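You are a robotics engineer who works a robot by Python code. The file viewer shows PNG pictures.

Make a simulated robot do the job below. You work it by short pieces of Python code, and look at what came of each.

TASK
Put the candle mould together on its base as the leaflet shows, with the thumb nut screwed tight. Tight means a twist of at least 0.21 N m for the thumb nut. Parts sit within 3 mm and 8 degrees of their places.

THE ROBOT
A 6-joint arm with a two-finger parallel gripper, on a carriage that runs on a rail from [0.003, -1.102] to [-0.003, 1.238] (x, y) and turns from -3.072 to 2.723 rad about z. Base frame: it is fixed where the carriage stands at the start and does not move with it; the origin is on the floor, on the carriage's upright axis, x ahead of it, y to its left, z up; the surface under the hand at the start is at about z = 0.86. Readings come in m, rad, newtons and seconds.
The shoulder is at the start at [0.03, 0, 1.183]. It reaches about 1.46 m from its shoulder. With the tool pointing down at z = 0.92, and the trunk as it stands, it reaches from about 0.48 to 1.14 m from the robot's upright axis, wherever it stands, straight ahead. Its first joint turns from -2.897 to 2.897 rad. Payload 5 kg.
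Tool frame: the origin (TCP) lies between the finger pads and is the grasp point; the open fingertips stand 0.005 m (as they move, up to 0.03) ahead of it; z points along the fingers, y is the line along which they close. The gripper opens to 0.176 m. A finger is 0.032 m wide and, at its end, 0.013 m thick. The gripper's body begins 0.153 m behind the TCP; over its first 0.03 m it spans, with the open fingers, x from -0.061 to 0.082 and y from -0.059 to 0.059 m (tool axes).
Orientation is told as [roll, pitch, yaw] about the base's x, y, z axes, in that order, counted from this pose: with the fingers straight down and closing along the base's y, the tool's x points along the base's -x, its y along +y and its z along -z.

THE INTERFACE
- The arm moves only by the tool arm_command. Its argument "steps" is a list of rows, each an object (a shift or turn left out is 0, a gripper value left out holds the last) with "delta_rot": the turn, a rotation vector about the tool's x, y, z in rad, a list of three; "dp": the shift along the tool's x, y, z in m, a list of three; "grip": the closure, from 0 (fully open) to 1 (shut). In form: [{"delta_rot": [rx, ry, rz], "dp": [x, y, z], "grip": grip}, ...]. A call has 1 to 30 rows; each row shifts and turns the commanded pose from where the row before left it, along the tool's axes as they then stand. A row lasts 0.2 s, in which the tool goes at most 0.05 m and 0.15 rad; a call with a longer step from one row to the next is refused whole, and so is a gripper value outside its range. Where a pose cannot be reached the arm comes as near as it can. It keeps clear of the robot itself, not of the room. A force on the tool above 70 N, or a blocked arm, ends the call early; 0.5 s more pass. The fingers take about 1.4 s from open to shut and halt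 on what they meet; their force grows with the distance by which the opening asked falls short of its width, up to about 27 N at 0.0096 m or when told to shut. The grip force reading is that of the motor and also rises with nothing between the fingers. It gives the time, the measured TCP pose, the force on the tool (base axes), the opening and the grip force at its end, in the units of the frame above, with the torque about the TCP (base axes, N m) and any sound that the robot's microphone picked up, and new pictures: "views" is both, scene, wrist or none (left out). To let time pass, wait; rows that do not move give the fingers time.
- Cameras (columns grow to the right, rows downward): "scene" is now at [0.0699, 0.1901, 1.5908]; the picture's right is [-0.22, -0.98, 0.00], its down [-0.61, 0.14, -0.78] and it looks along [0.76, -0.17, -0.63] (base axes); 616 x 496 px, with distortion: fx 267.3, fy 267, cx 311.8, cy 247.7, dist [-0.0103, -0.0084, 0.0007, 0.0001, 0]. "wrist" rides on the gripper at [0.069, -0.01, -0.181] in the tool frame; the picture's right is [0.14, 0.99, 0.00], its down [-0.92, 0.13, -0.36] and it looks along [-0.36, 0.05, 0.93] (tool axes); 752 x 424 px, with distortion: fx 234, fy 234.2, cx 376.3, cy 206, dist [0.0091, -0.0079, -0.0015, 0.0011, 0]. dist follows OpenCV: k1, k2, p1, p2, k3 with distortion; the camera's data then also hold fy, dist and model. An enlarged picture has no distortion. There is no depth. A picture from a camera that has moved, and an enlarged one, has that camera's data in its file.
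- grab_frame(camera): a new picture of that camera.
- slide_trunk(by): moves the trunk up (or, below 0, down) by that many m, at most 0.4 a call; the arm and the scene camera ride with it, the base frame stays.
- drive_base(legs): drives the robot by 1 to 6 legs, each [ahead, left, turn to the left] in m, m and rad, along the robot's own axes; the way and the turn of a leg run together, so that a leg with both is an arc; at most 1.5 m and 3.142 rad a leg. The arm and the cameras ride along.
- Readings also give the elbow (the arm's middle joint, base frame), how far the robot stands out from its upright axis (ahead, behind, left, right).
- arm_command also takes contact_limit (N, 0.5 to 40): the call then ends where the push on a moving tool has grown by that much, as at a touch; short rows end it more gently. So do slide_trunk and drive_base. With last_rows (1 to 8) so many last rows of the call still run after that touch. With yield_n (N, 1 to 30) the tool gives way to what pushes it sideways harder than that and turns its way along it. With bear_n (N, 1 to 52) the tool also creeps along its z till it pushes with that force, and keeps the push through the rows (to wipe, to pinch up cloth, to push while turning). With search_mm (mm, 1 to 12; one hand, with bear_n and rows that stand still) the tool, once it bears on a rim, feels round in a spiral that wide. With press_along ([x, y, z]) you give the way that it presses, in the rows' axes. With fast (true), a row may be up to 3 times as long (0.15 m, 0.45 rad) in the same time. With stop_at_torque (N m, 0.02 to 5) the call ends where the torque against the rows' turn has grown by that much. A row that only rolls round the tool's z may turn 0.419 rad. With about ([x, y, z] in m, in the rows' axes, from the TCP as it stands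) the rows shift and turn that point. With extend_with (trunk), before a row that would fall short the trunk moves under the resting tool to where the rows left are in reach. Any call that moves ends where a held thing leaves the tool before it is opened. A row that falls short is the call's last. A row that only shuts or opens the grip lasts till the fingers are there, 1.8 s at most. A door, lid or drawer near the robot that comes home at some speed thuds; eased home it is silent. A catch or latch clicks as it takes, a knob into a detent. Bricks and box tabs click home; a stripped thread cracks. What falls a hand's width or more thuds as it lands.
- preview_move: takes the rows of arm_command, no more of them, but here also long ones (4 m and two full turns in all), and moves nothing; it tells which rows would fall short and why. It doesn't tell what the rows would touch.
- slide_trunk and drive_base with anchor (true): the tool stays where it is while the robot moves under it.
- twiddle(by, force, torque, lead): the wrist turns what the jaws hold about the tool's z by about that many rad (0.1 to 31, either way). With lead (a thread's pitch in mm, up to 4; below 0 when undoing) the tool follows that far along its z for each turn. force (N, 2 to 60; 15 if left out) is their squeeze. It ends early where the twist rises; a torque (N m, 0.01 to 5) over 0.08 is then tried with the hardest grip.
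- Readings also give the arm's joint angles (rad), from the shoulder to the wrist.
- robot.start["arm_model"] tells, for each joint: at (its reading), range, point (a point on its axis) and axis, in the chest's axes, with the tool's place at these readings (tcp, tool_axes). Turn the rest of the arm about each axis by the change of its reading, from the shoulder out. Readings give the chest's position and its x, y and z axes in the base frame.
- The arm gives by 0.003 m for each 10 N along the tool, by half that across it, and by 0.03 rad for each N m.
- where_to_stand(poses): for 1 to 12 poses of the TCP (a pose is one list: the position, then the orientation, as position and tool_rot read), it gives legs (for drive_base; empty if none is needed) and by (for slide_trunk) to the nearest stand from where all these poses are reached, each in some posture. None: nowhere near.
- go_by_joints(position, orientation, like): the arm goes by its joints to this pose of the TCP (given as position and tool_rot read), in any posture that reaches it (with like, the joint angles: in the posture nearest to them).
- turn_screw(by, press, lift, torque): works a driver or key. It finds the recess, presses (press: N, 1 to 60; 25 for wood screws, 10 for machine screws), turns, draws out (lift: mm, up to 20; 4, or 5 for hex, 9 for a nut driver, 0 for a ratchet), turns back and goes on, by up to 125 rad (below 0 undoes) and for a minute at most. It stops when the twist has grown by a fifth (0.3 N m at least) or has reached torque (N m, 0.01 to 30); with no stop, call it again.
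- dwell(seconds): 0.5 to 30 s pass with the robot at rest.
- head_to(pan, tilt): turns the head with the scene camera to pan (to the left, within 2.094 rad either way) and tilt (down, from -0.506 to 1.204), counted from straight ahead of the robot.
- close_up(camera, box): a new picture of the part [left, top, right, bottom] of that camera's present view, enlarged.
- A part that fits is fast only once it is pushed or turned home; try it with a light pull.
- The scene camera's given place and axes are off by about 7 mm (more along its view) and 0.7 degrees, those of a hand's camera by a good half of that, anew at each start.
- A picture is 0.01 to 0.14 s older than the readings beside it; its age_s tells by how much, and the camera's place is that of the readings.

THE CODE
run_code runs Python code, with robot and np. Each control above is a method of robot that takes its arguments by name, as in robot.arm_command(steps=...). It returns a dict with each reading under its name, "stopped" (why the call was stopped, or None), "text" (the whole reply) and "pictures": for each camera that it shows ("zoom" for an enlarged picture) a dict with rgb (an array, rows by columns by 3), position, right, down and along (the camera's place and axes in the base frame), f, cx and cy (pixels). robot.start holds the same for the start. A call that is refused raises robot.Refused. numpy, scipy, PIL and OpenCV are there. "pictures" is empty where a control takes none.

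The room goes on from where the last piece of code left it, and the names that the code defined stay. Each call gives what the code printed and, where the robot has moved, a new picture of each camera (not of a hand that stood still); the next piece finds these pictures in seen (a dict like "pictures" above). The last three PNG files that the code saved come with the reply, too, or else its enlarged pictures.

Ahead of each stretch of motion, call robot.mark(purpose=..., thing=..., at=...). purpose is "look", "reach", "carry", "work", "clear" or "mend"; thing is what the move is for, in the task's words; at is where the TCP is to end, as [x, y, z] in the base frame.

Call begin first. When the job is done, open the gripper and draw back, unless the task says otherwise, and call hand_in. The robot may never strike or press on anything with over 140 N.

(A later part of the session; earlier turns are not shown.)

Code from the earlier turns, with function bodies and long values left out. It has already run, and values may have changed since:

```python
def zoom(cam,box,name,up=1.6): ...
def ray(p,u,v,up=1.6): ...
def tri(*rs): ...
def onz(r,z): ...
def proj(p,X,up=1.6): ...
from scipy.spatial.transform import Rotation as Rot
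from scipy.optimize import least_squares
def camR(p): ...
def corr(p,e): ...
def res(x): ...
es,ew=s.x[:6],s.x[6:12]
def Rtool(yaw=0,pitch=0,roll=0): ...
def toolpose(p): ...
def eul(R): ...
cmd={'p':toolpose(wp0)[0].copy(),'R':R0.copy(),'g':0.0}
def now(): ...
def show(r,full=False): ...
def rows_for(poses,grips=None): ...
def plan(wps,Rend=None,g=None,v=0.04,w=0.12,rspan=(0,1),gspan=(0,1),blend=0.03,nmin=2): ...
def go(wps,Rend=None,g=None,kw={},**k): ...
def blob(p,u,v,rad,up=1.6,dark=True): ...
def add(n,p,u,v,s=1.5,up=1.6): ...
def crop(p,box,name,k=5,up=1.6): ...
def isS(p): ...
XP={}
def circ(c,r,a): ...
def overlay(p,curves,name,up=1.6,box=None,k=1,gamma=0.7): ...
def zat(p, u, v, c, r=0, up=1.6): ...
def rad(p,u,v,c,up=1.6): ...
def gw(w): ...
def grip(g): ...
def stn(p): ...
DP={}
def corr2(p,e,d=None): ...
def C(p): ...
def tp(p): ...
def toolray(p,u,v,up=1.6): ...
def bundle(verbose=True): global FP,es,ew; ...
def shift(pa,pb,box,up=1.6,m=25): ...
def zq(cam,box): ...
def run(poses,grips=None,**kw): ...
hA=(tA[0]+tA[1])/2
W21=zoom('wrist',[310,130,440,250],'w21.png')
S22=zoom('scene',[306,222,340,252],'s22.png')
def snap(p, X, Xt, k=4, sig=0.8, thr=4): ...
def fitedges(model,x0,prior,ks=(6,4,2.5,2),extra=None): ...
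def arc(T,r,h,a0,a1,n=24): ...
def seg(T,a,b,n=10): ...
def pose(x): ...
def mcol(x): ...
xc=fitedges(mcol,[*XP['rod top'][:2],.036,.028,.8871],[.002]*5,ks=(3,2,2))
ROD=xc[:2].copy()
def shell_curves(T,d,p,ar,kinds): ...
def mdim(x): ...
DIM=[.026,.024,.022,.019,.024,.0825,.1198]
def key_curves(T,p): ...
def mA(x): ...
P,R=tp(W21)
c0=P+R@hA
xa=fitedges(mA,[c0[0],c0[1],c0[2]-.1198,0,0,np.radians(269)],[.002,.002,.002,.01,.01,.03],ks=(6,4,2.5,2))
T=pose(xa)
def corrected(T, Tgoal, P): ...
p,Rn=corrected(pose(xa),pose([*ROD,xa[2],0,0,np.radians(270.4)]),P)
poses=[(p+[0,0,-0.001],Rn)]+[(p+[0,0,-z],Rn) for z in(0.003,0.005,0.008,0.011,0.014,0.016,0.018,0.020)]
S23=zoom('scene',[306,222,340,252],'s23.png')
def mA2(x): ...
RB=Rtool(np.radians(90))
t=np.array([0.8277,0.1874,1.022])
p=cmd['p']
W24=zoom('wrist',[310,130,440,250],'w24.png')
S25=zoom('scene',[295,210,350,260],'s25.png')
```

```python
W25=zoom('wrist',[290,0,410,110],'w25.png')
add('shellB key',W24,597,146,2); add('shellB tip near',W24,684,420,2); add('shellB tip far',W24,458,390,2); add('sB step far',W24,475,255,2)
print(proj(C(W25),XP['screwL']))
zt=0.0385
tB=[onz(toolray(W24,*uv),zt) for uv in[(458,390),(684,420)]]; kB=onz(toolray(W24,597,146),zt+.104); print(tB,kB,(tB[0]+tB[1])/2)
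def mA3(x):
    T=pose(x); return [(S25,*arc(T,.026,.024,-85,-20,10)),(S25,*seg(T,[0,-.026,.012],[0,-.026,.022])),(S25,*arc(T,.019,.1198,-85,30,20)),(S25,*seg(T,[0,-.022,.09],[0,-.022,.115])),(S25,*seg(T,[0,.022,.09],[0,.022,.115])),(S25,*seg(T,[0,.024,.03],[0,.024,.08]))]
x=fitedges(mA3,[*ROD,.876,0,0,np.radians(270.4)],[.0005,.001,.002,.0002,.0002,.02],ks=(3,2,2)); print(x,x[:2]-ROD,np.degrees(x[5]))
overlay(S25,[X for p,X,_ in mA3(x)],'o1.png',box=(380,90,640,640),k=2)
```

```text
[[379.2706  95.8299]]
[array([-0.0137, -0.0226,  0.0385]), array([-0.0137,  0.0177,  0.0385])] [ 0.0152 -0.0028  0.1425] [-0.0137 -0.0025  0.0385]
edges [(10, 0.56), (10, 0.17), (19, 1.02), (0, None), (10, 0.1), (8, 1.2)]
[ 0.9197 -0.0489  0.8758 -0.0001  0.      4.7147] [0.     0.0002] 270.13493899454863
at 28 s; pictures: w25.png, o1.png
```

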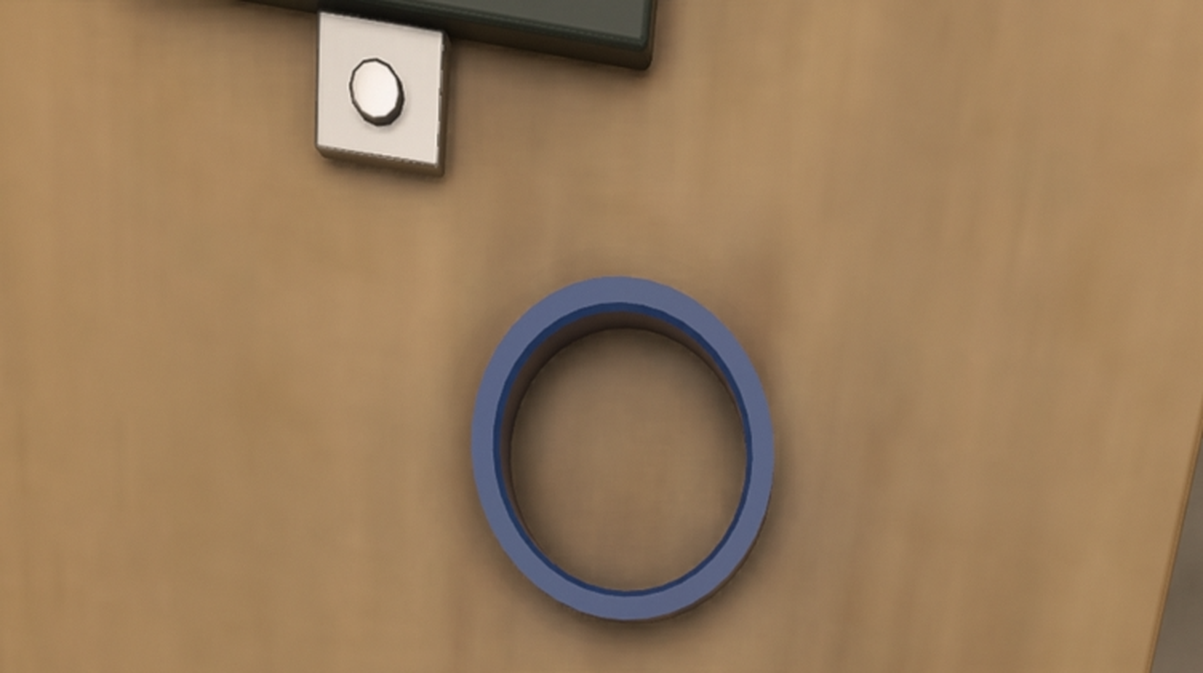

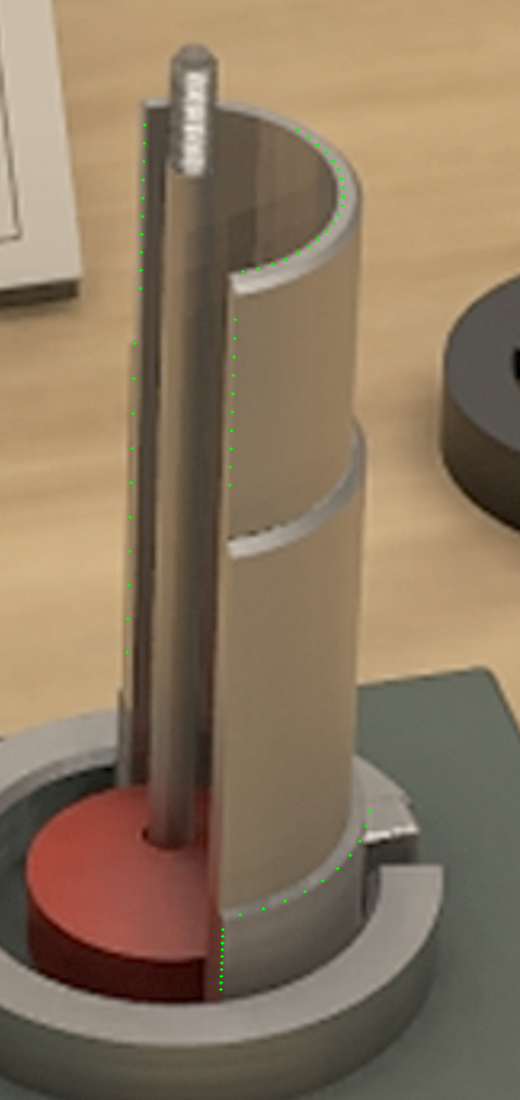

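```python
add('screwL',W25,376,91,1.5)
t=cmd['p']+[0.0012,0.0022,0]; t[2]=0.9955
robot.mark(purpose='reach',thing='second shell half',at=[float(a) for a in t])
r=go([t],v=0.012,g=gw(0.055))
W26=zoom('wrist',[310,130,440,250],'w26.png')
```

```text
t 29.9 stopped None | read [0.8286, 0.189, 0.9958] [-0.001, 0.0, 1.572] | cam [0.8292 0.1885 0.9952] [-0.0003 -0.0015  1.5731] | cmd [0.8289 0.1896 0.9955] [0.     0.     1.5708]
   F [0.1, 0.8, 0.6] T [-0.04, 0.03, -0.02] w 0.055 gf 0.1
   > joints allow a turn about the tool's z of: [4.363, -1.571]
at 30 s; pictures: scene, wrist, w26.png
```

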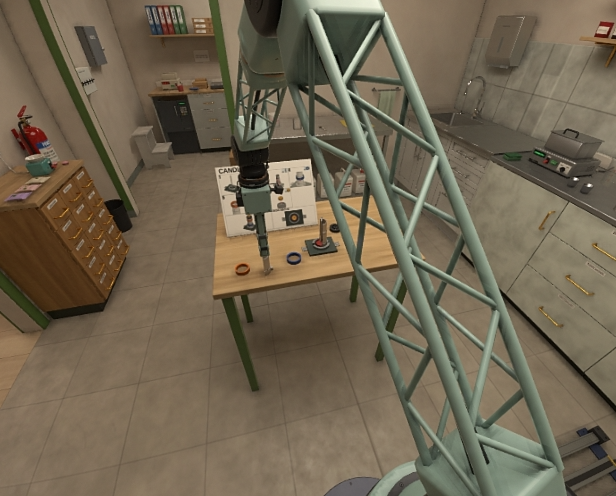

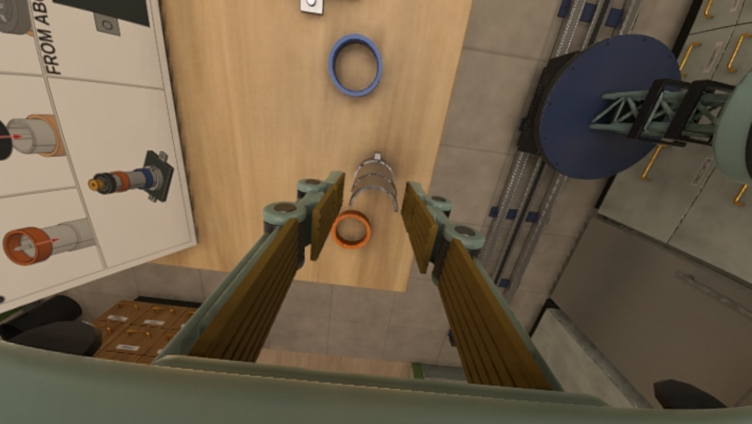

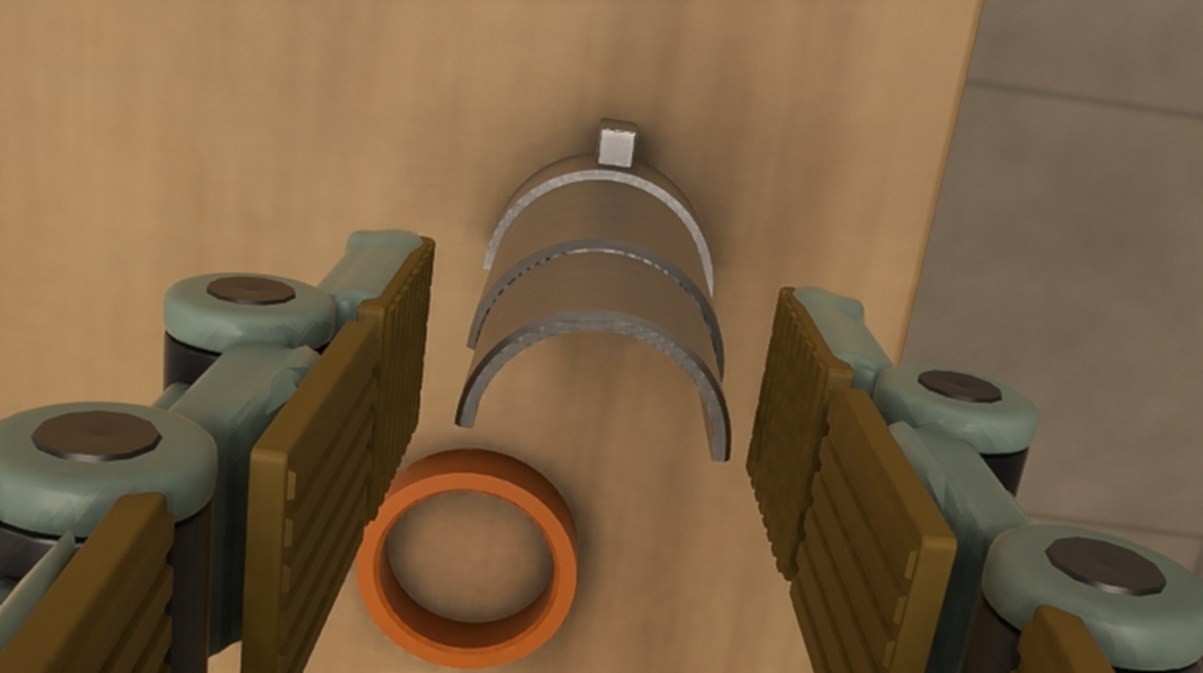

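```python
r=grip(gw(0.034))
W27=zq('wrist',[310,130,440,250])
zt=0.0122
s1=shift(W26,W27,(470,290,720,400)); s2=shift(W26,W27,(590,110,645,175)); print(s1,s2)
tB=[onz(toolray(W27,*(np.array(uv)+s1[0])),zt) for uv in[(466,426),(719,460)]]; kB=onz(toolray(W27,*(np.array([617,148])+s2[0])),zt+.104); hB=(tB[0]+tB[1])/2; print(tB,kB,hB)
R2=Rtool(np.radians(-89.6)); print(Rot.from_matrix(R2@cmd['R'].T).as_rotvec())
t=np.r_[ROD-(R2@hB)[:2]+[0,0.003],0.894+0.132]; print(t)
p=cmd['p']
poses,_=plan([[p[0],p[1],1.04],[t[0],t[1]+0.06,1.04],[t[0],t[1],1.036],t],Rend=R2,rspan=(0.04,0.83),w=0.148,blend=0.035); print(len(poses))
pv=robot.preview_move(steps=rows_for(poses)[:30]); print(pv['text'])
```

```text
t 30.4 stopped None | read [0.8284, 0.189, 0.9959] [0.0, 0.0, 1.572] | cam [0.8291 0.1885 0.9953] [-0.0003 -0.0015  1.573 ] | cmd [0.8289 0.1896 0.9955] [0.     0.     1.5708]
   F [0.5, 0.3, -0.3] T [-0.02, 0.03, 0.01] w 0.0443 gf 23.4
   > mean force: [-0.1, 0.36, -0.01]
   > joints allow a turn about the tool's z of: [4.363, -1.571]
(array([-4.5186, -2.3888]), 0.8253802061080933) (array([-1.6629,  0.468 ]), 0.9814609289169312)
[array([-0.0094, -0.0197,  0.0122]), array([-0.0095,  0.0204,  0.0122])] [0.0195 0.001  0.1162] [-0.0095  0.0004  0.0122]
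[-0.     -0.     -3.1346]
[ 0.9192 -0.0366  1.026 ]
29
every row is in reach
at 30 s; pictures: scene, wrist, 101_zoom.png
```

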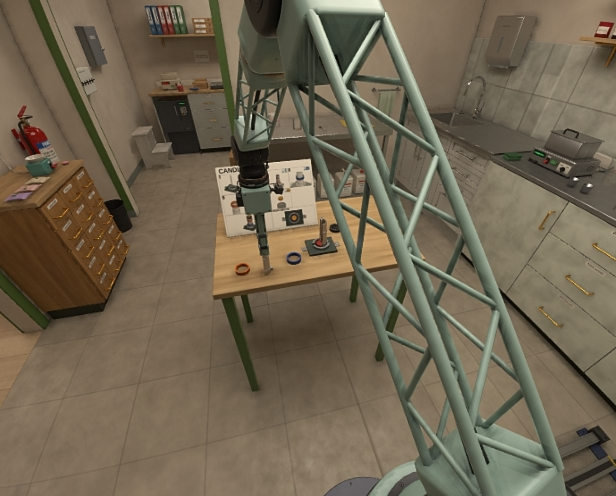

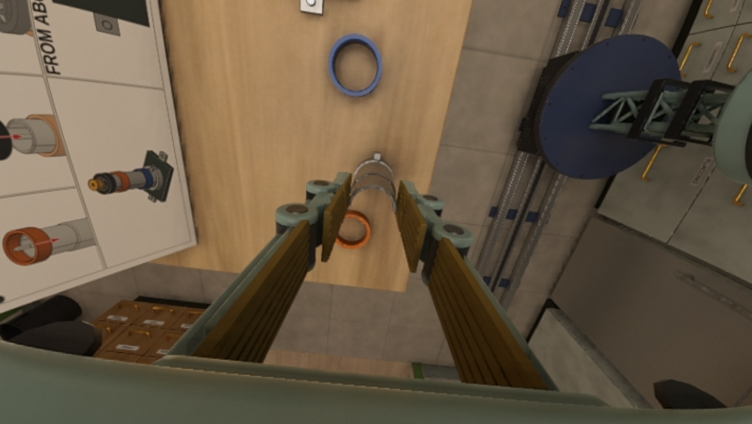

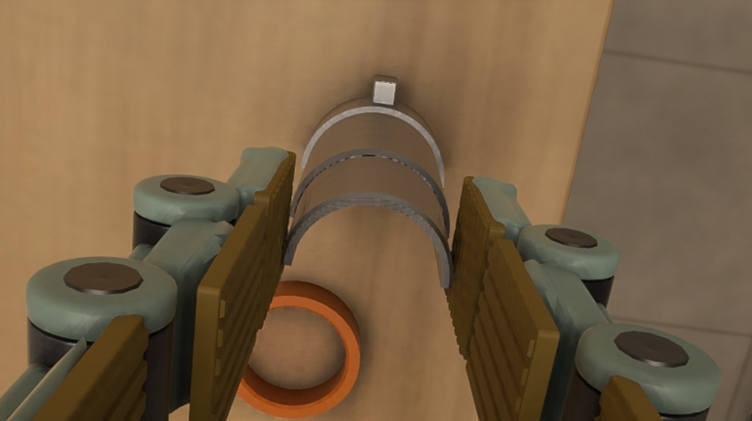

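```python
t=np.r_[ROD-(R2@hB)[:2]+[0,0.004],1.027]
robot.mark(purpose='carry',thing='second shell half',at=[0.9192,-0.0396,1.008])
r=go([[p[0],p[1],1.04],[t[0],t[1]+0.06,1.04],[t[0],t[1]+0.002,1.036],t],Rend=R2,rspan=(0.04,0.83),w=0.148,blend=0.035)
W28=zoom('wrist',[310,105,440,235],'w28.png')
S28=zoom('scene',[300,208,345,254],'s28.png')
```

```text
t 36.6 stopped None | read [0.9172, -0.0363, 1.0292] [0.001, -0.004, -1.56] | cam [ 0.9184 -0.0353  1.0285] [ 0.0014 -0.0046 -1.5622] | cmd [ 0.9192 -0.0356  1.027 ] [ 0.      0.     -1.5638]
   F [-0.6, -0.1, -1.1] T [0.02, 0.01, 0.04] w 0.0443 gf 23.4
   > joints allow a turn about the tool's z of: [1.396, -4.538]
at 37 s; pictures: scene, wrist, w28.png, s28.png
```

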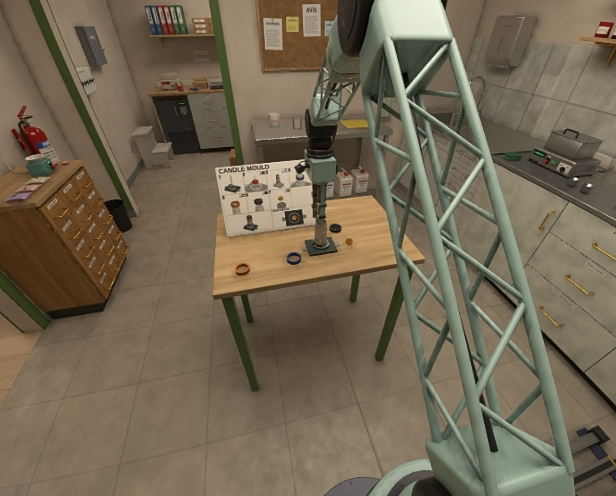

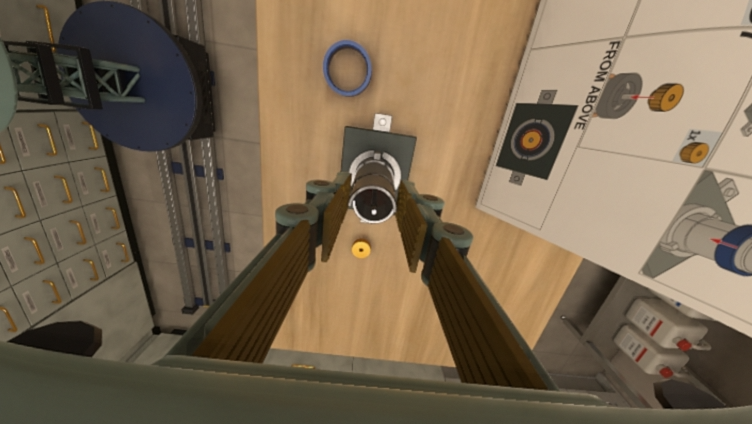

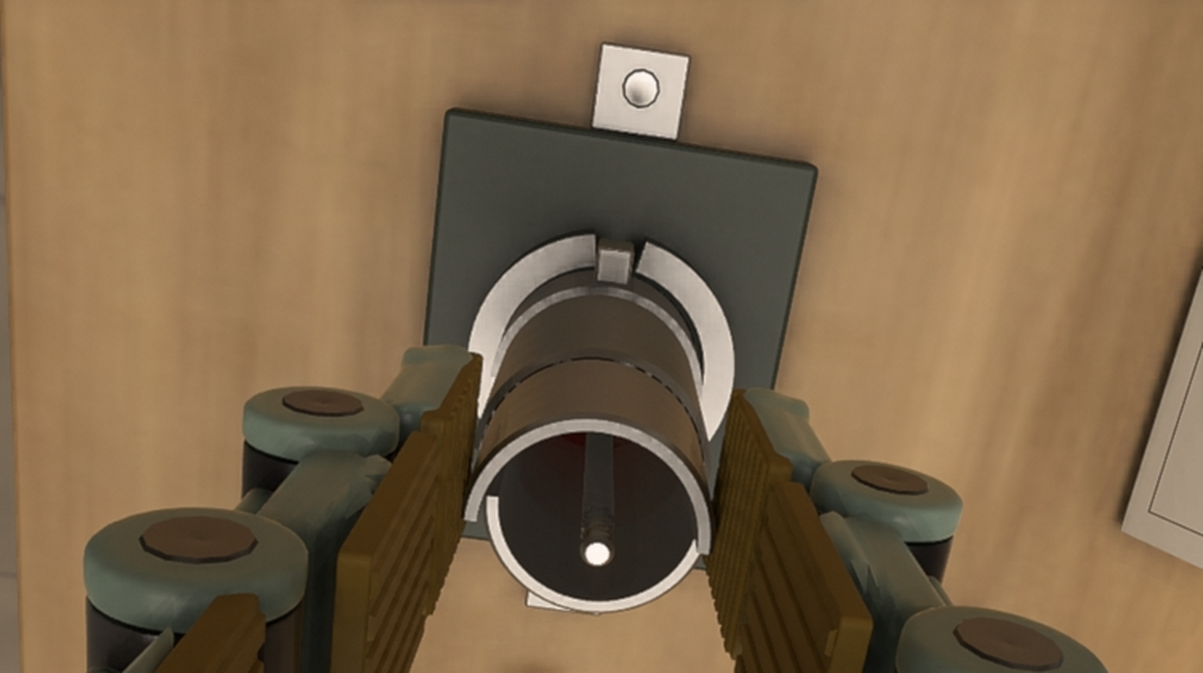

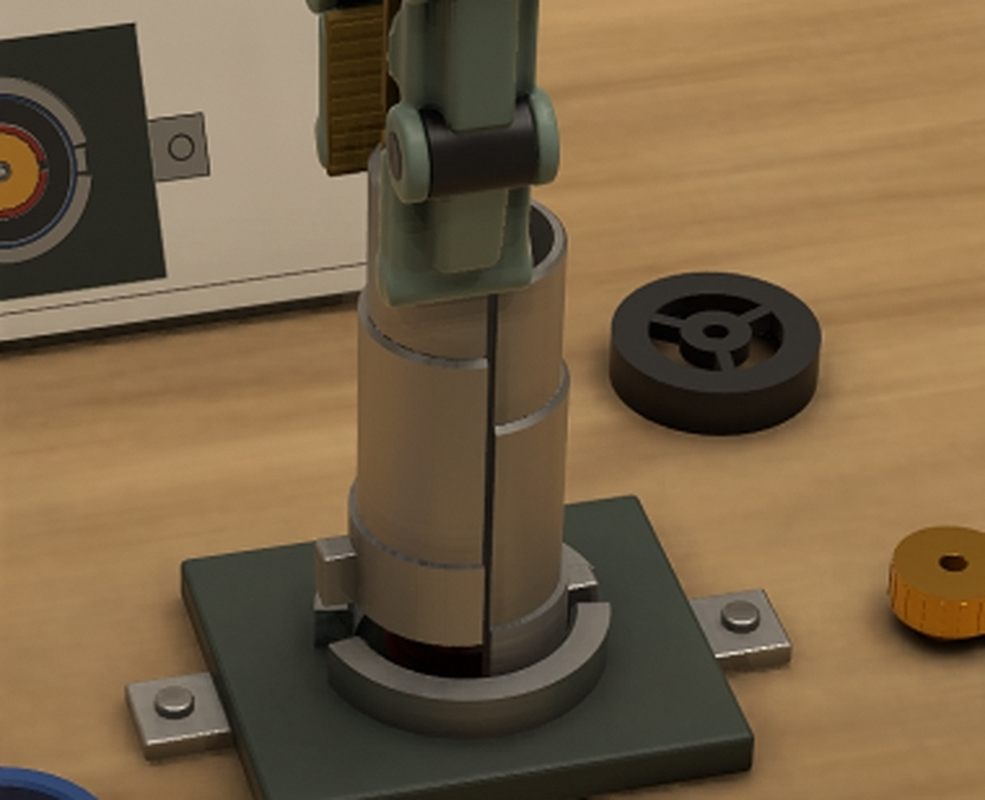

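```python
add('rod top',W28,597,553,1); add('screwL',W28,641,88,1); add('slot Ln',W28,594.5,234,1.5); add('slot Lf',W28,648.5,241.5,1.5); add('corner nearL',W28,449,112,2.5)
bundle(False); ROD=(XP['rod top'][:2]+xc[:2])/2; print(ROD,XP['rod top'])
P,R=tp(W28); c0=P+R@hB; print(P,eul(R),c0)
def mB(x):
    T=pose(x)
    return shell_curves(T,DIM,W28,(-50,50),('lo',))+shell_curves(T,DIM,W28,(-70,70),('top',))+key_curves(T,W28)+[(S28,*arc(T,.026,0,20,85,10)),(S28,*seg(T,[0,.026,.002],[0,.026,.02])),(S28,*seg(T,[0,.024,.03],[0,.024,.08]))]
xb=fitedges(mB,[c0[0],c0[1],c0[2]-.1198,0,0,np.radians(90.4)],[.002,.002,.002,.01,.01,.03],ks=(4,3,2.5,2))
print(xb,np.degrees(xb[3:]),'bottom-rod',xb[:2]-ROD)
T=pose(xb); print('key',T[0]+T[1]@[.03,0,0],'slot',(XP['slot Lf']+XP['slot Ln'])/2,'top',T[0]+T[1]@[0,0,.12])
def mA4(x):
    T=pose(x); return [(W28,*arc(T,.019,.1198,-85,60)),(W28,*seg(T,[0,-.0193,.1198],[0,-.0208,.1198],4)),(S28,*seg(T,[0,-.024,.03],[0,-.024,.08]))]
xa=fitedges(mA4,[*ROD,.8757,0,0,np.radians(270.4)],[.001,.001,.0003,.0002,.0002,.02],ks=(3,2,2)); print('A',xa,xa[:2]-ROD,np.degrees(xa[5]))
overlay(W28,[X for p,X,_ in mB(xb)+mA4(xa) if p is W28],'o1.png',box=(420,210,780,630),k=2); overlay(S28,[X for p,X,_ in mB(xb)+mA4(xa) if p is S28],'o2.png',box=(290,280,640,750),k=2)
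```

```text
[ 0.9199 -0.0492] [ 0.9201 -0.0492  1.0149]
[ 0.9178 -0.0357  1.0287] [ 0.0007 -0.0046 -1.5621] [ 0.9182 -0.0453  1.0165]
edges [(24, 0.12), (24, 0.23), (24, 0.1), (16, 0.18), (8, 0.12), (8, 0.2), (10, 0.07), (10, 0.23), (10, 0.16)]
[ 0.9185 -0.0468  0.8975 -0.0073 -0.0065  1.5654] [-0.4204 -0.3726 89.6898] bottom-rod [-0.0013  0.0024]
key [ 0.9187 -0.0168  0.8973] slot [ 0.92   -0.0139  0.8872] top [ 0.9177 -0.0459  1.0175]
edges [(24, 0.1), (4, 0.05), (10, 0.12)]
A [ 0.9201 -0.0485  0.8755 -0.      0.      4.7337] [0.0003 0.0006] 271.2183500006601
at 37 s; pictures: o1.png, o2.png
```

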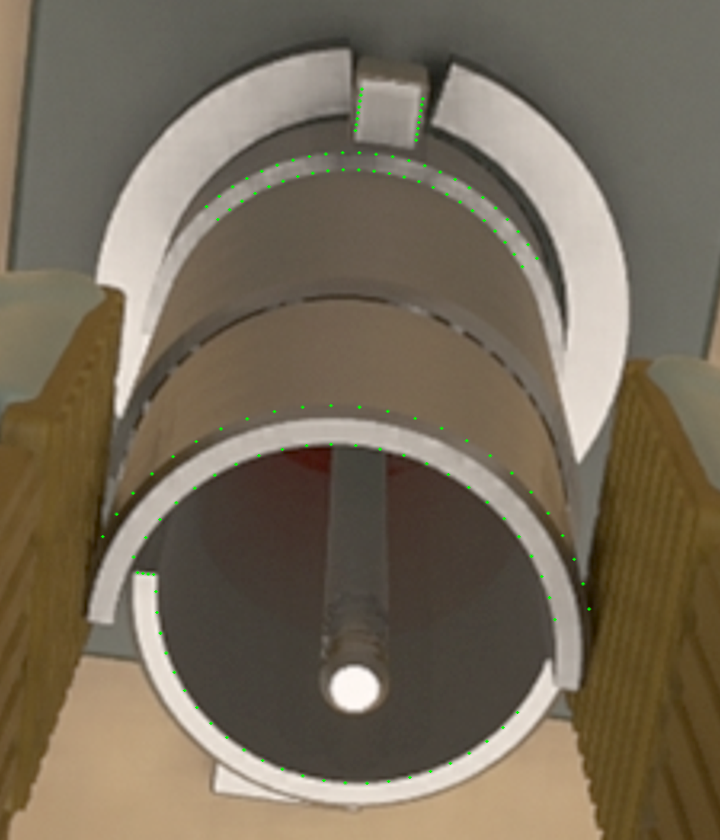

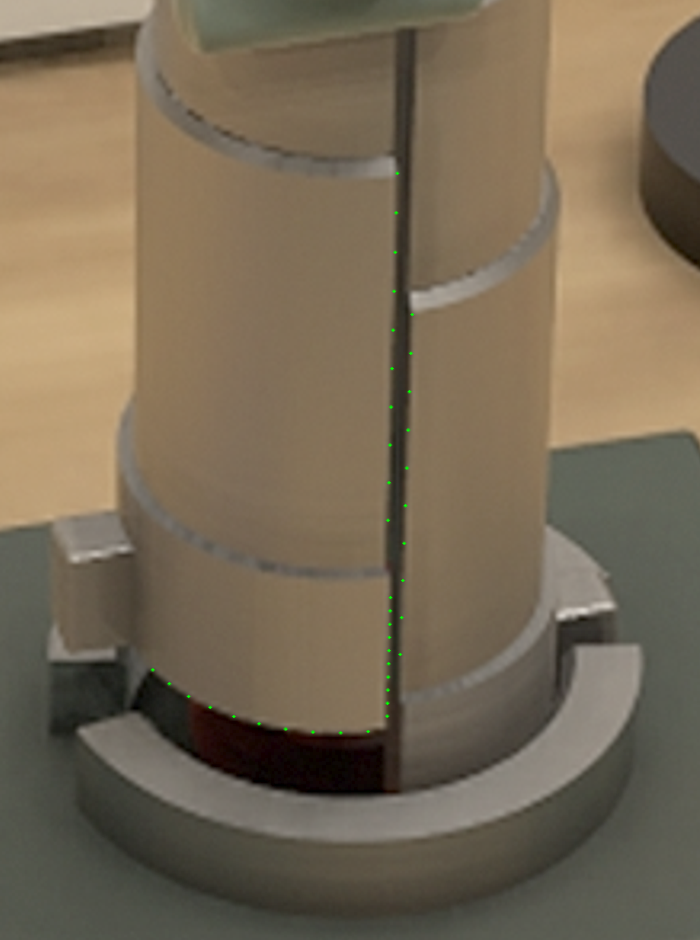

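```python
p,Rn=corrected(pose(xb),pose([0.9200,-0.0484,xb[2],-0.002,0,np.radians(90.8)]),P); print(p,eul(Rn))
poses=[((p+cmd['p'])/2+[0,0,-0.001],Rot.from_rotvec(0.5*Rot.from_matrix(Rn@cmd['R'].T).as_rotvec()).as_matrix()@cmd['R'])]+[(p+[0,0,-z],Rn) for z in(0.003,0.005,0.007)]
r=run(poses,contact_limit=5)
W29=zoom('wrist',[310,105,440,235],'w29.png')
S29=zoom('scene',[300,208,345,254],'s29.png')
```

```text
[ 0.9214 -0.0379  1.0271] [-0.0065  0.0054 -1.5444]
t 37.8 stopped None | read [0.9216, -0.0383, 1.0205] [-0.003, 0.007, -1.546] | cam [ 0.9224 -0.0374  1.0208] [-0.0036  0.0074 -1.545 ] | cmd [ 0.9214 -0.0379  1.0201] [-0.0065  0.0054 -1.5444]
   F [0.0, 0.4, -1.0] T [0.04, 0.04, 0.01] w 0.0443 gf 23.7
   > joints allow a turn about the tool's z of: [1.396, -4.363]
at 38 s; pictures: scene, wrist, w29.png, s29.png
```

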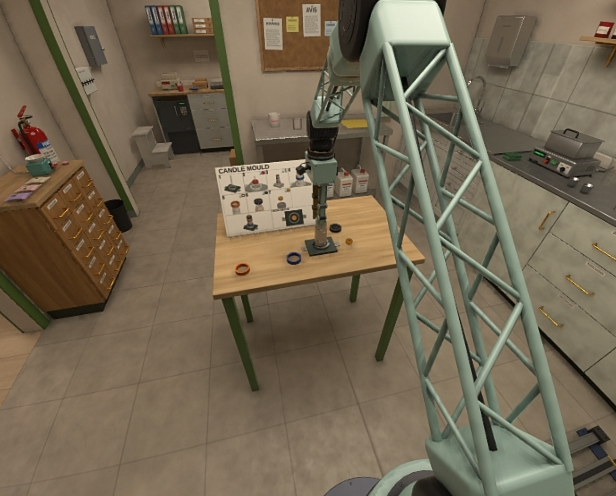

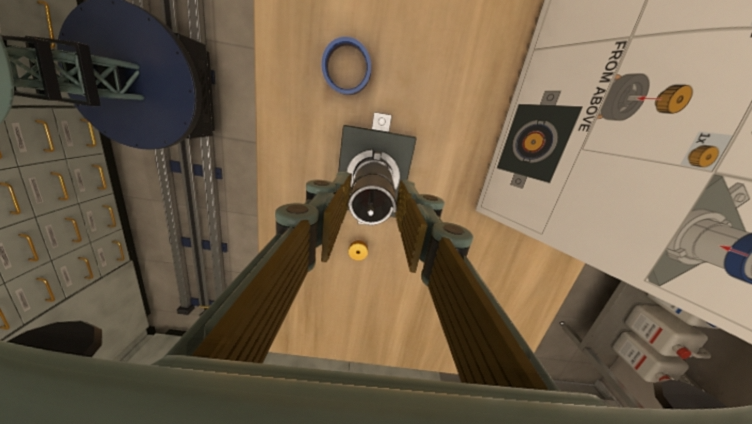

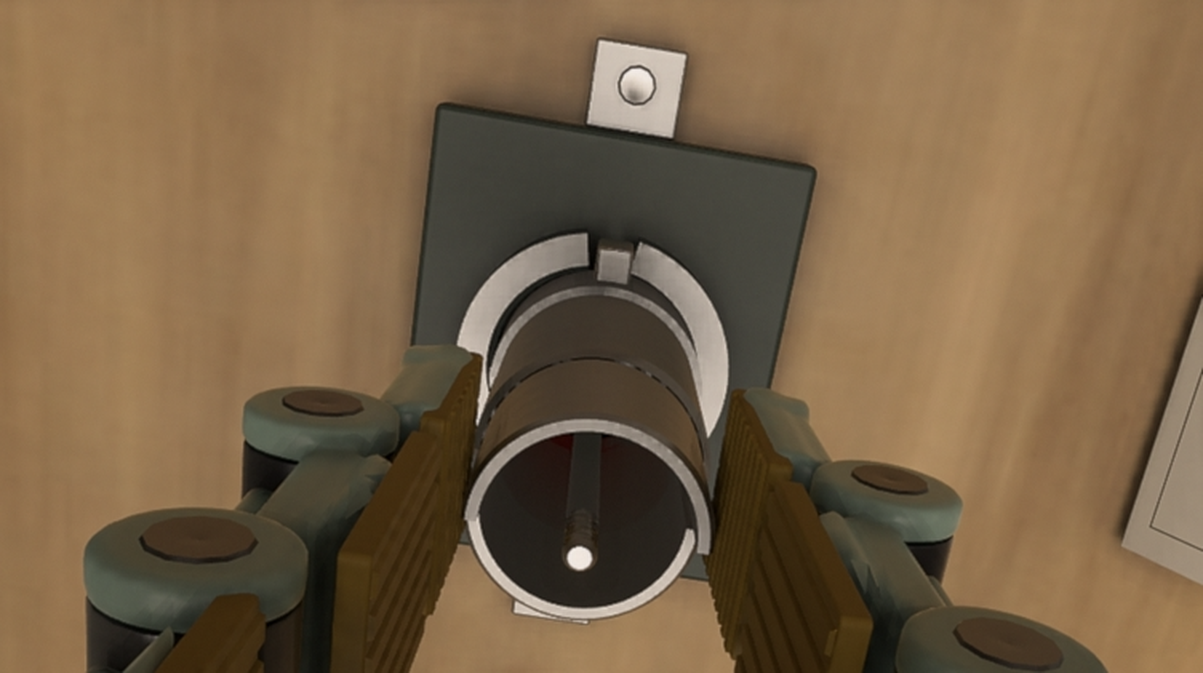

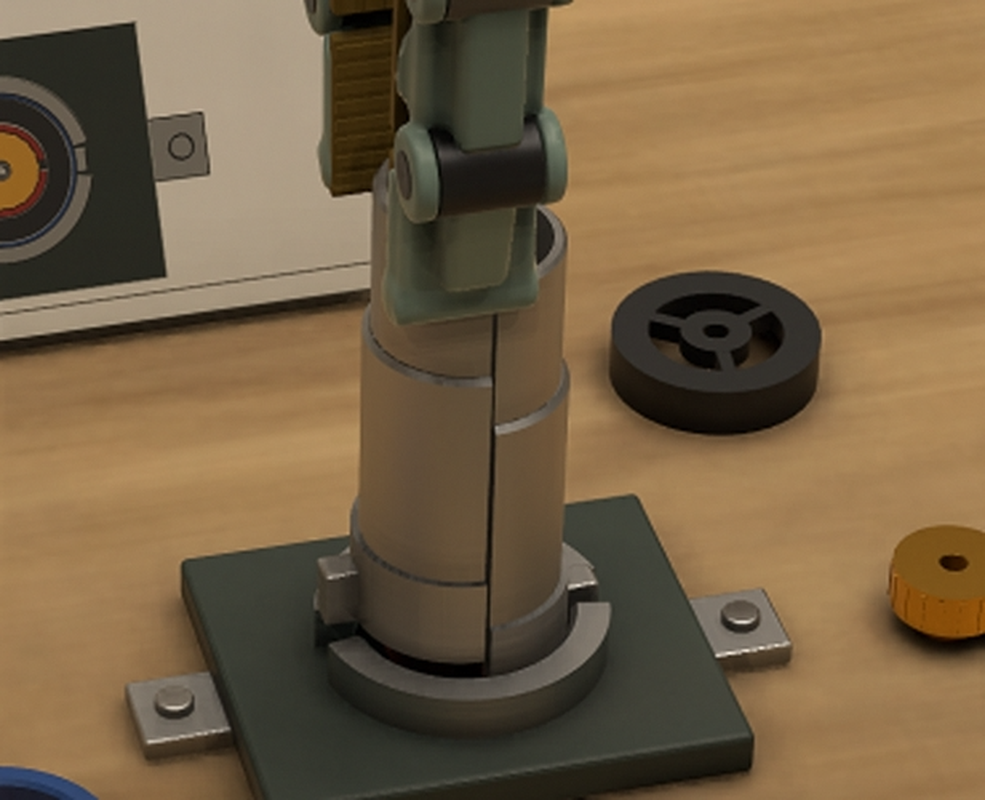

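```python
def localize(obs):
    p0=obs[0][1]
    def res(d):
        r=[(proj(corr2(p,ew,d),XP[n])[0]-[u,v])/s for n,p,u,v,s in obs]
        return np.concatenate(r+[d[:3]/.0007,d[3:]/.0015])
    s=least_squares(res,np.zeros(6),x_scale=1e-3); DP[stn(p0)]=s.x; print('loc',s.x,np.round(s.fun[:-6],1)); return tp(p0)
P28,R28=tp(W28); T=pose(xb); Bin=(R28.T@(T[0]-P28),R28.T@T[1])
P,R=localize([('rod top',W29,579.5,557.5,1),('screwL',W29,637,85,1),('slot Ln',W29,587,233,1.5),('slot Lf',W29,641,242.5,1.5),('corner nearL',W29,441,106,2.5)])
TB=(P+R@Bin[0],R@Bin[1]); print(P,eul(R),'bottom',TB[0],'top',TB[0]+TB[1]@[0,0,.12],'key',TB[0]+TB[1]@[.03,0,0],np.degrees(Rot.from_matrix(TB[1]).as_euler('zxy')))
```

```text
loc [-0.0015 -0.0006 -0.0002 -0.0008  0.0005  0.    ] [-0.2 -0.3  0.   0.5  0.1  0.2 -0.5  0.1 -0.7 -0.3]
[ 0.9209 -0.038   1.0206] [-0.0042  0.0067 -1.545 ] bottom [ 0.9211 -0.0477  0.8894] top [ 0.9209 -0.0481  1.0094] key [ 0.9208 -0.0177  0.8895] [90.6677  0.2255 -0.0845]
at 38 s; pictures: none, as the robot has not moved
```

```python
p=cmd['p']+[-0.0011,-0.0008,0]; Rn=cmd['R']
poses=[(p+[0,0,-z],Rn) for z in(0.0003,0.001,0.0025,0.004,0.006,0.008,0.010,0.012,0.014,0.016,0.0175)]
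r=run(poses,contact_limit=7)
W30=zoom('wrist',[310,105,440,235],'w30.png')
S30=zoom('scene',[300,208,345,254],'s30.png')
```

```text
t 39.4 stopped stopped in row 6: the force on the tool changed by as much as was asked; the commanded pose now lies on the row's line, as far along as the tool got | read [0.9206, -0.0392, 1.0201] [-0.003, 0.005, -1.546] | cam [ 0.9198 -0.0383  1.0196] [-0.0031  0.0077 -1.5459] | cmd [ 0.9203 -0.0387  1.0198] [-0.0065  0.0054 -1.5444]
   F [0.3, -0.6, -0.1] T [-0.01, -0.02, 0.01] w 0.0443 gf 23.3
   > joints allow a turn about the tool's z of: [1.396, -4.363]
   > stopped in row 6: the force on the tool changed by as much as was asked; the commanded pose now lies on the row's line, as far along as the tool got
at 39 s; pictures: scene, wrist, w30.png, s30.png
```

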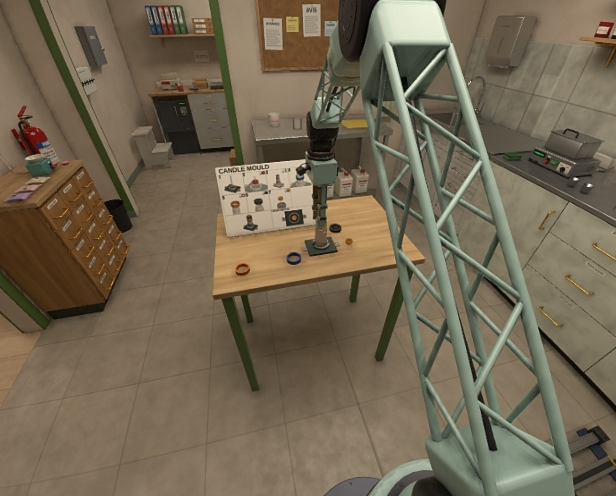

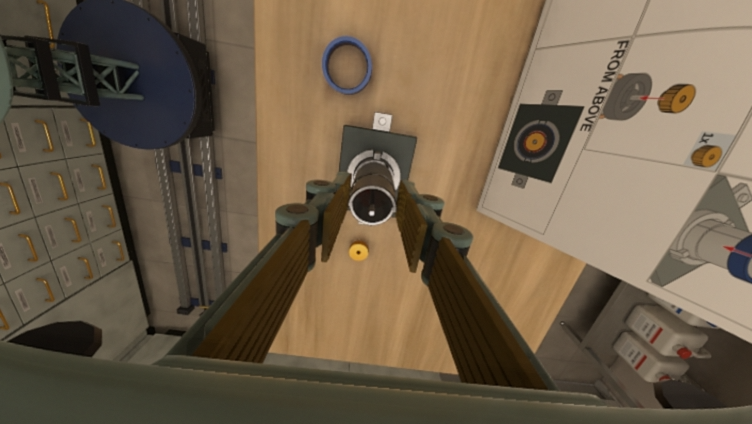

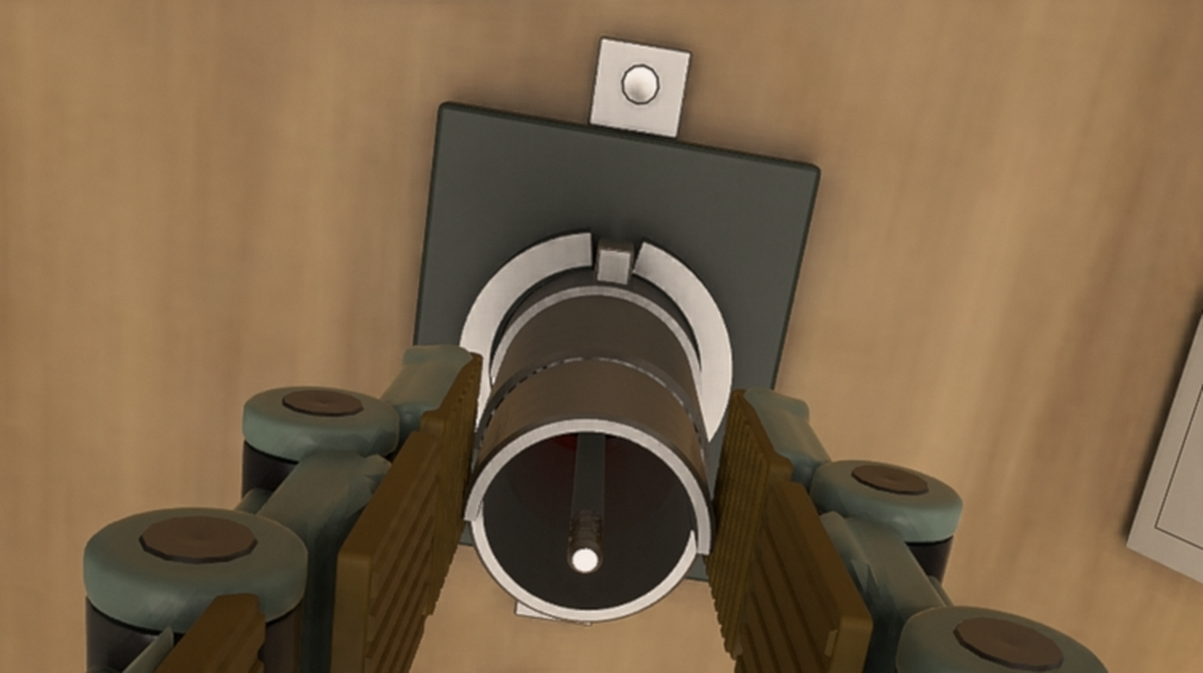

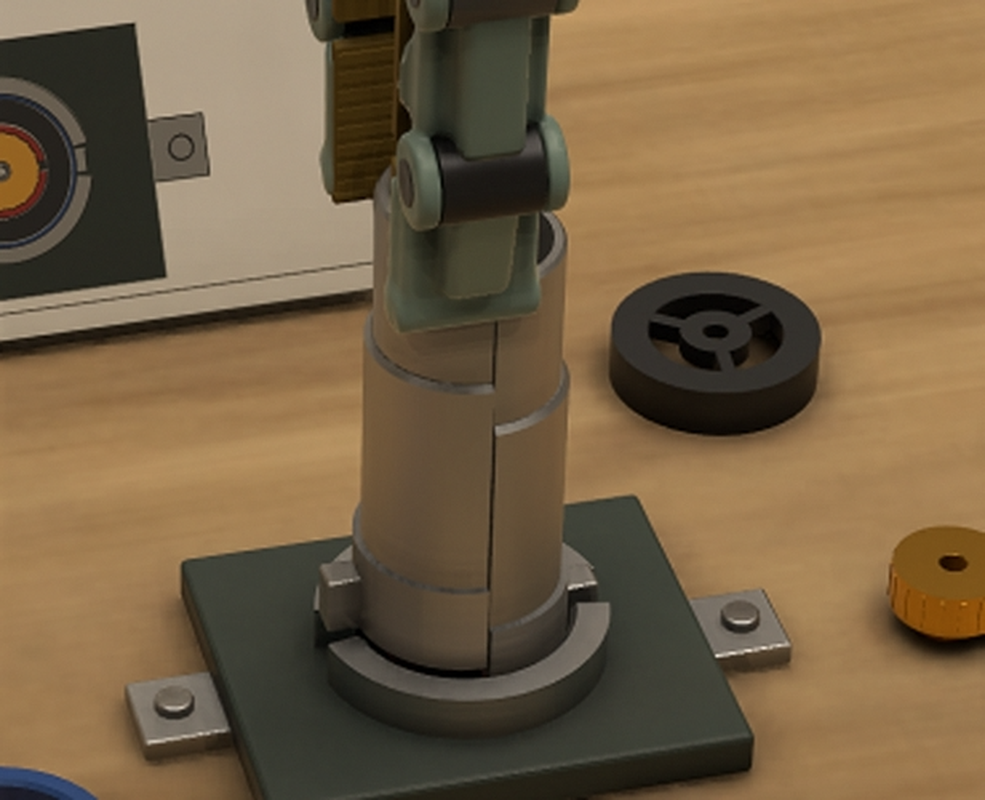

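```python
def track(pa,pb,L,h=14):
    out=[]
    for n,u,v,s in L:
        d,c=shift(pa,pb,(u-h*1.6,v-h*1.6,u+h*1.6,v+h*1.6),m=14); out.append((n,pb,u+d[0],v+d[1],s))
    return out
L29=[('rod top',579.5,557.5,1),('screwL',637,85,1),('corner nearL',441,106,2.5)]
P,R=localize(track(W29,W30,L29)+[('slot Ln',W30,590.5,232.5,1.5),('slot Lf',W30,644,242,1.5)])
TB=(P+R@Bin[0],R@Bin[1]); print(P,eul(R),'bottom',TB[0],'top',TB[0]+TB[1]@[0,0,.12],'key',TB[0]+TB[1]@[.03,0,0],np.degrees(Rot.from_matrix(TB[1]).as_euler('zxy')))
print('in-hand shift',shift(W29,W30,(540,280,660,440)),'scene',shift(S29,S30,(400,120,570,220)),shift(S29,S30,(380,540,480,620)))
def mA5(x):
    T=pose(x); return [(W30,*arc(T,.019,.1198,-60,80))]
xa=fitedges(mA5,[*ROD,.8757,0,0,np.radians(271)],[.001,.001,.0001,.0002,.0002,.02],ks=(3,2,2)); print('A top',xa)
print('tips z',(P+R@[0,0,.0255])[2])
crop(W30,(440,430,750,640),'c1.png',k=4); crop(S30,(300,520,620,740),'c2.png',k=4); crop(S30,(360,220,600,380),'c3.png',k=4)
```

```text
loc [ 0.0001 -0.0001 -0.0004 -0.0009  0.0002  0.0001] [ 0.2 -0.5  0.1  0.4 -0.7 -0.1 -0.   0.4 -0.1  0.2]
[ 0.9199 -0.0384  1.0192] [-0.0034  0.0068 -1.5458] bottom [ 0.9203 -0.048   0.888 ] top [ 0.92   -0.0485  1.008 ] key [ 0.9199 -0.018   0.8881] [90.6207  0.2335 -0.1306]
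in-hand shift (array([ 0.3922, -0.0112]), 0.961094319820404) scene (array([2.3289, 7.286 ]), 0.9781160354614258) (array([3.2517, 6.4463]), 0.8946613073348999)
edges [(24, 0.14)]
A top [ 0.9199 -0.0484  0.8757 -0.     -0.      4.7298]
tips z 0.9937420858979028
at 39 s; pictures: c1.png, c2.png, c3.png
```

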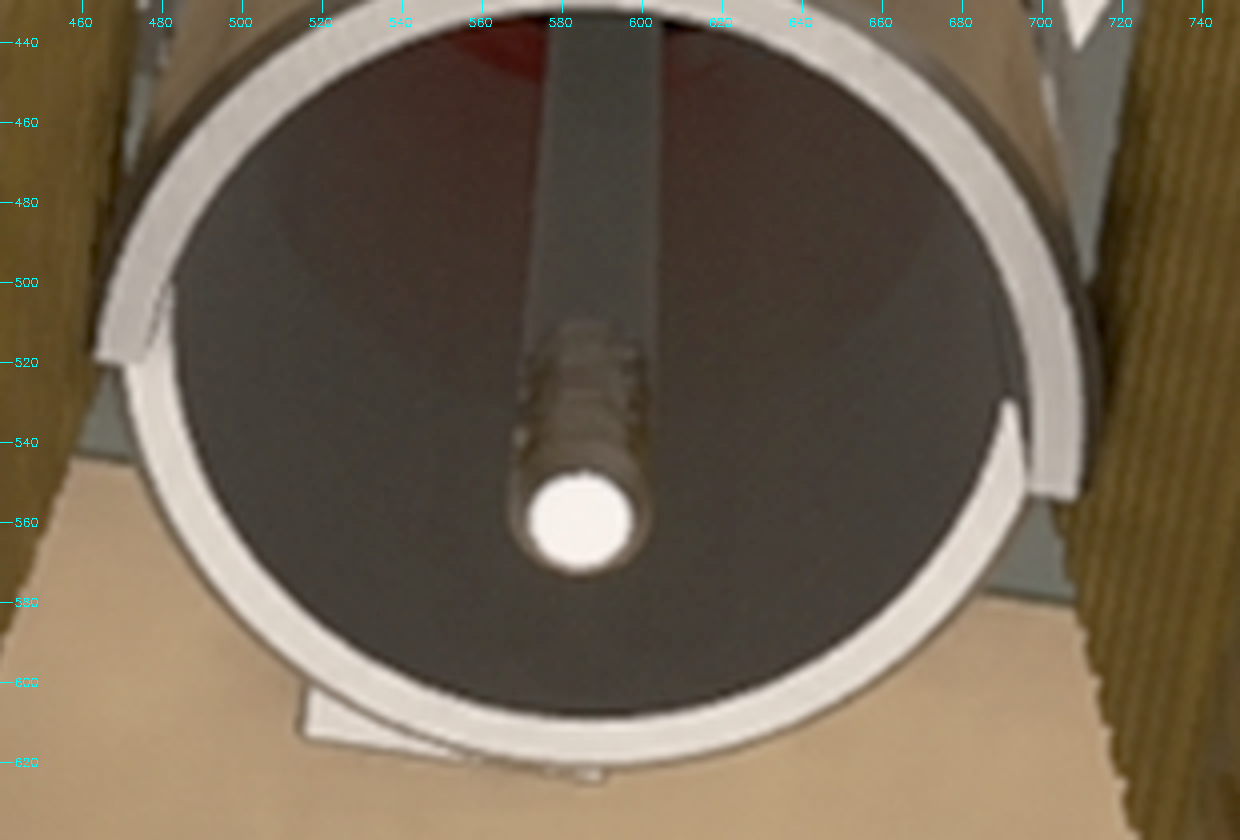

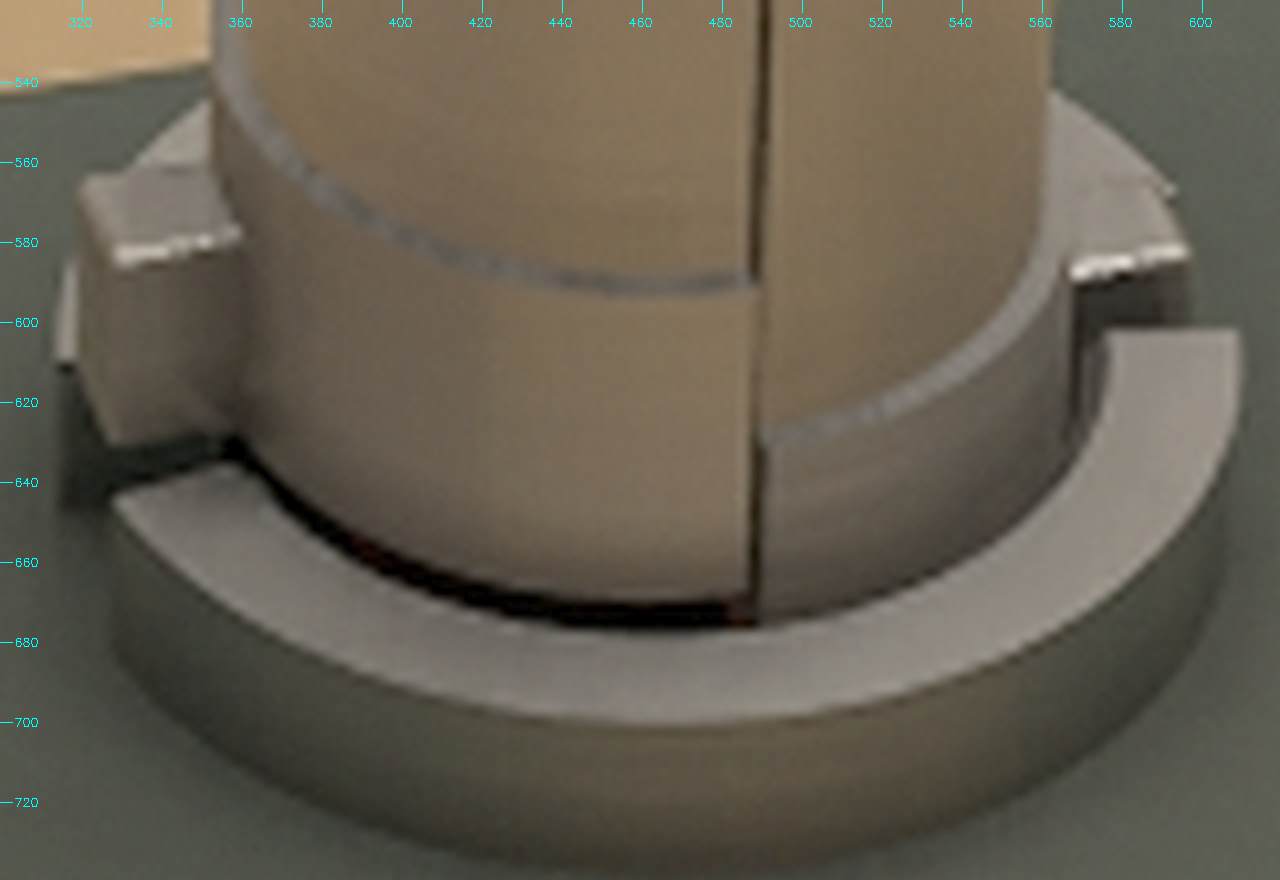

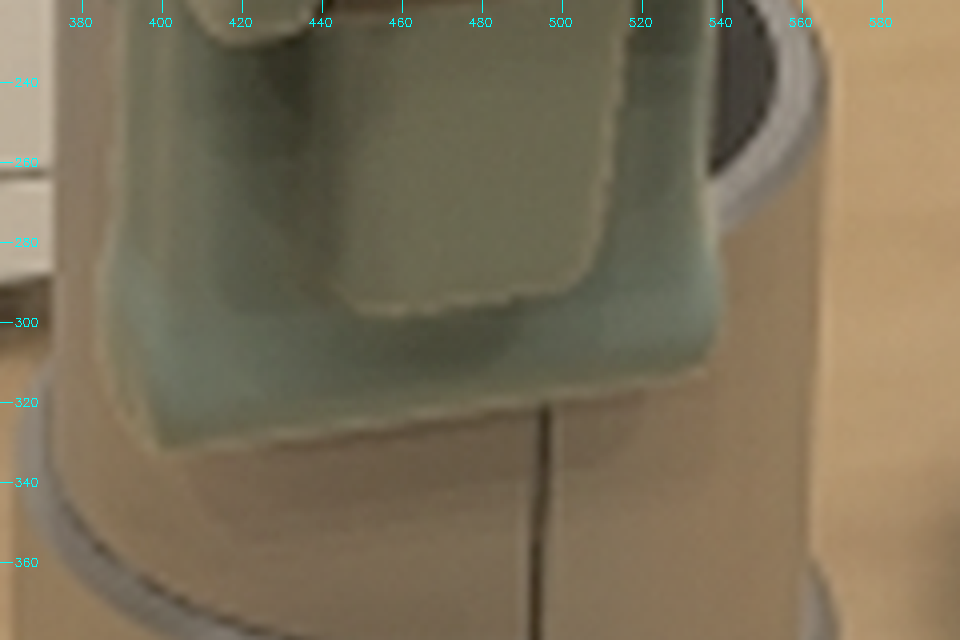

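```python
cmd['p'][2]=1.0192
p,Rn=corrected(TB,pose([0.9200,-0.0490,TB[0][2],-0.002,0,np.radians(90.7)]),P); print(p-cmd['p'],eul(Rn))
poses=[(p,Rn)]*8
r=run(poses,bear_n=7)
W31=zoom('wrist',[310,105,440,235],'w31.png')
S31=zoom('scene',[300,208,345,254],'s31.png')
```

```text
[ 0.     -0.0002 -0.0001] [-0.0089 -0.0006 -1.5431]
t 41.1 stopped None | read [0.9206, -0.0396, 1.0191] [-0.006, -0.002, -1.548] | cam [ 0.9202 -0.038   1.0193] [-0.0059 -0.0032 -1.5466] | cmd [ 0.9203 -0.0389  1.0192] [-0.0089 -0.0006 -1.5431]
   F [0.0, 1.0, 5.3] T [0.01, 0.04, -0.03] w 0.0443 gf 23.4
   > mean force: [0.0, 1.76, 5.16]
   > joints allow a turn about the tool's z of: [1.396, -4.363]
at 41 s; pictures: scene, wrist, w31.png, s31.png
```

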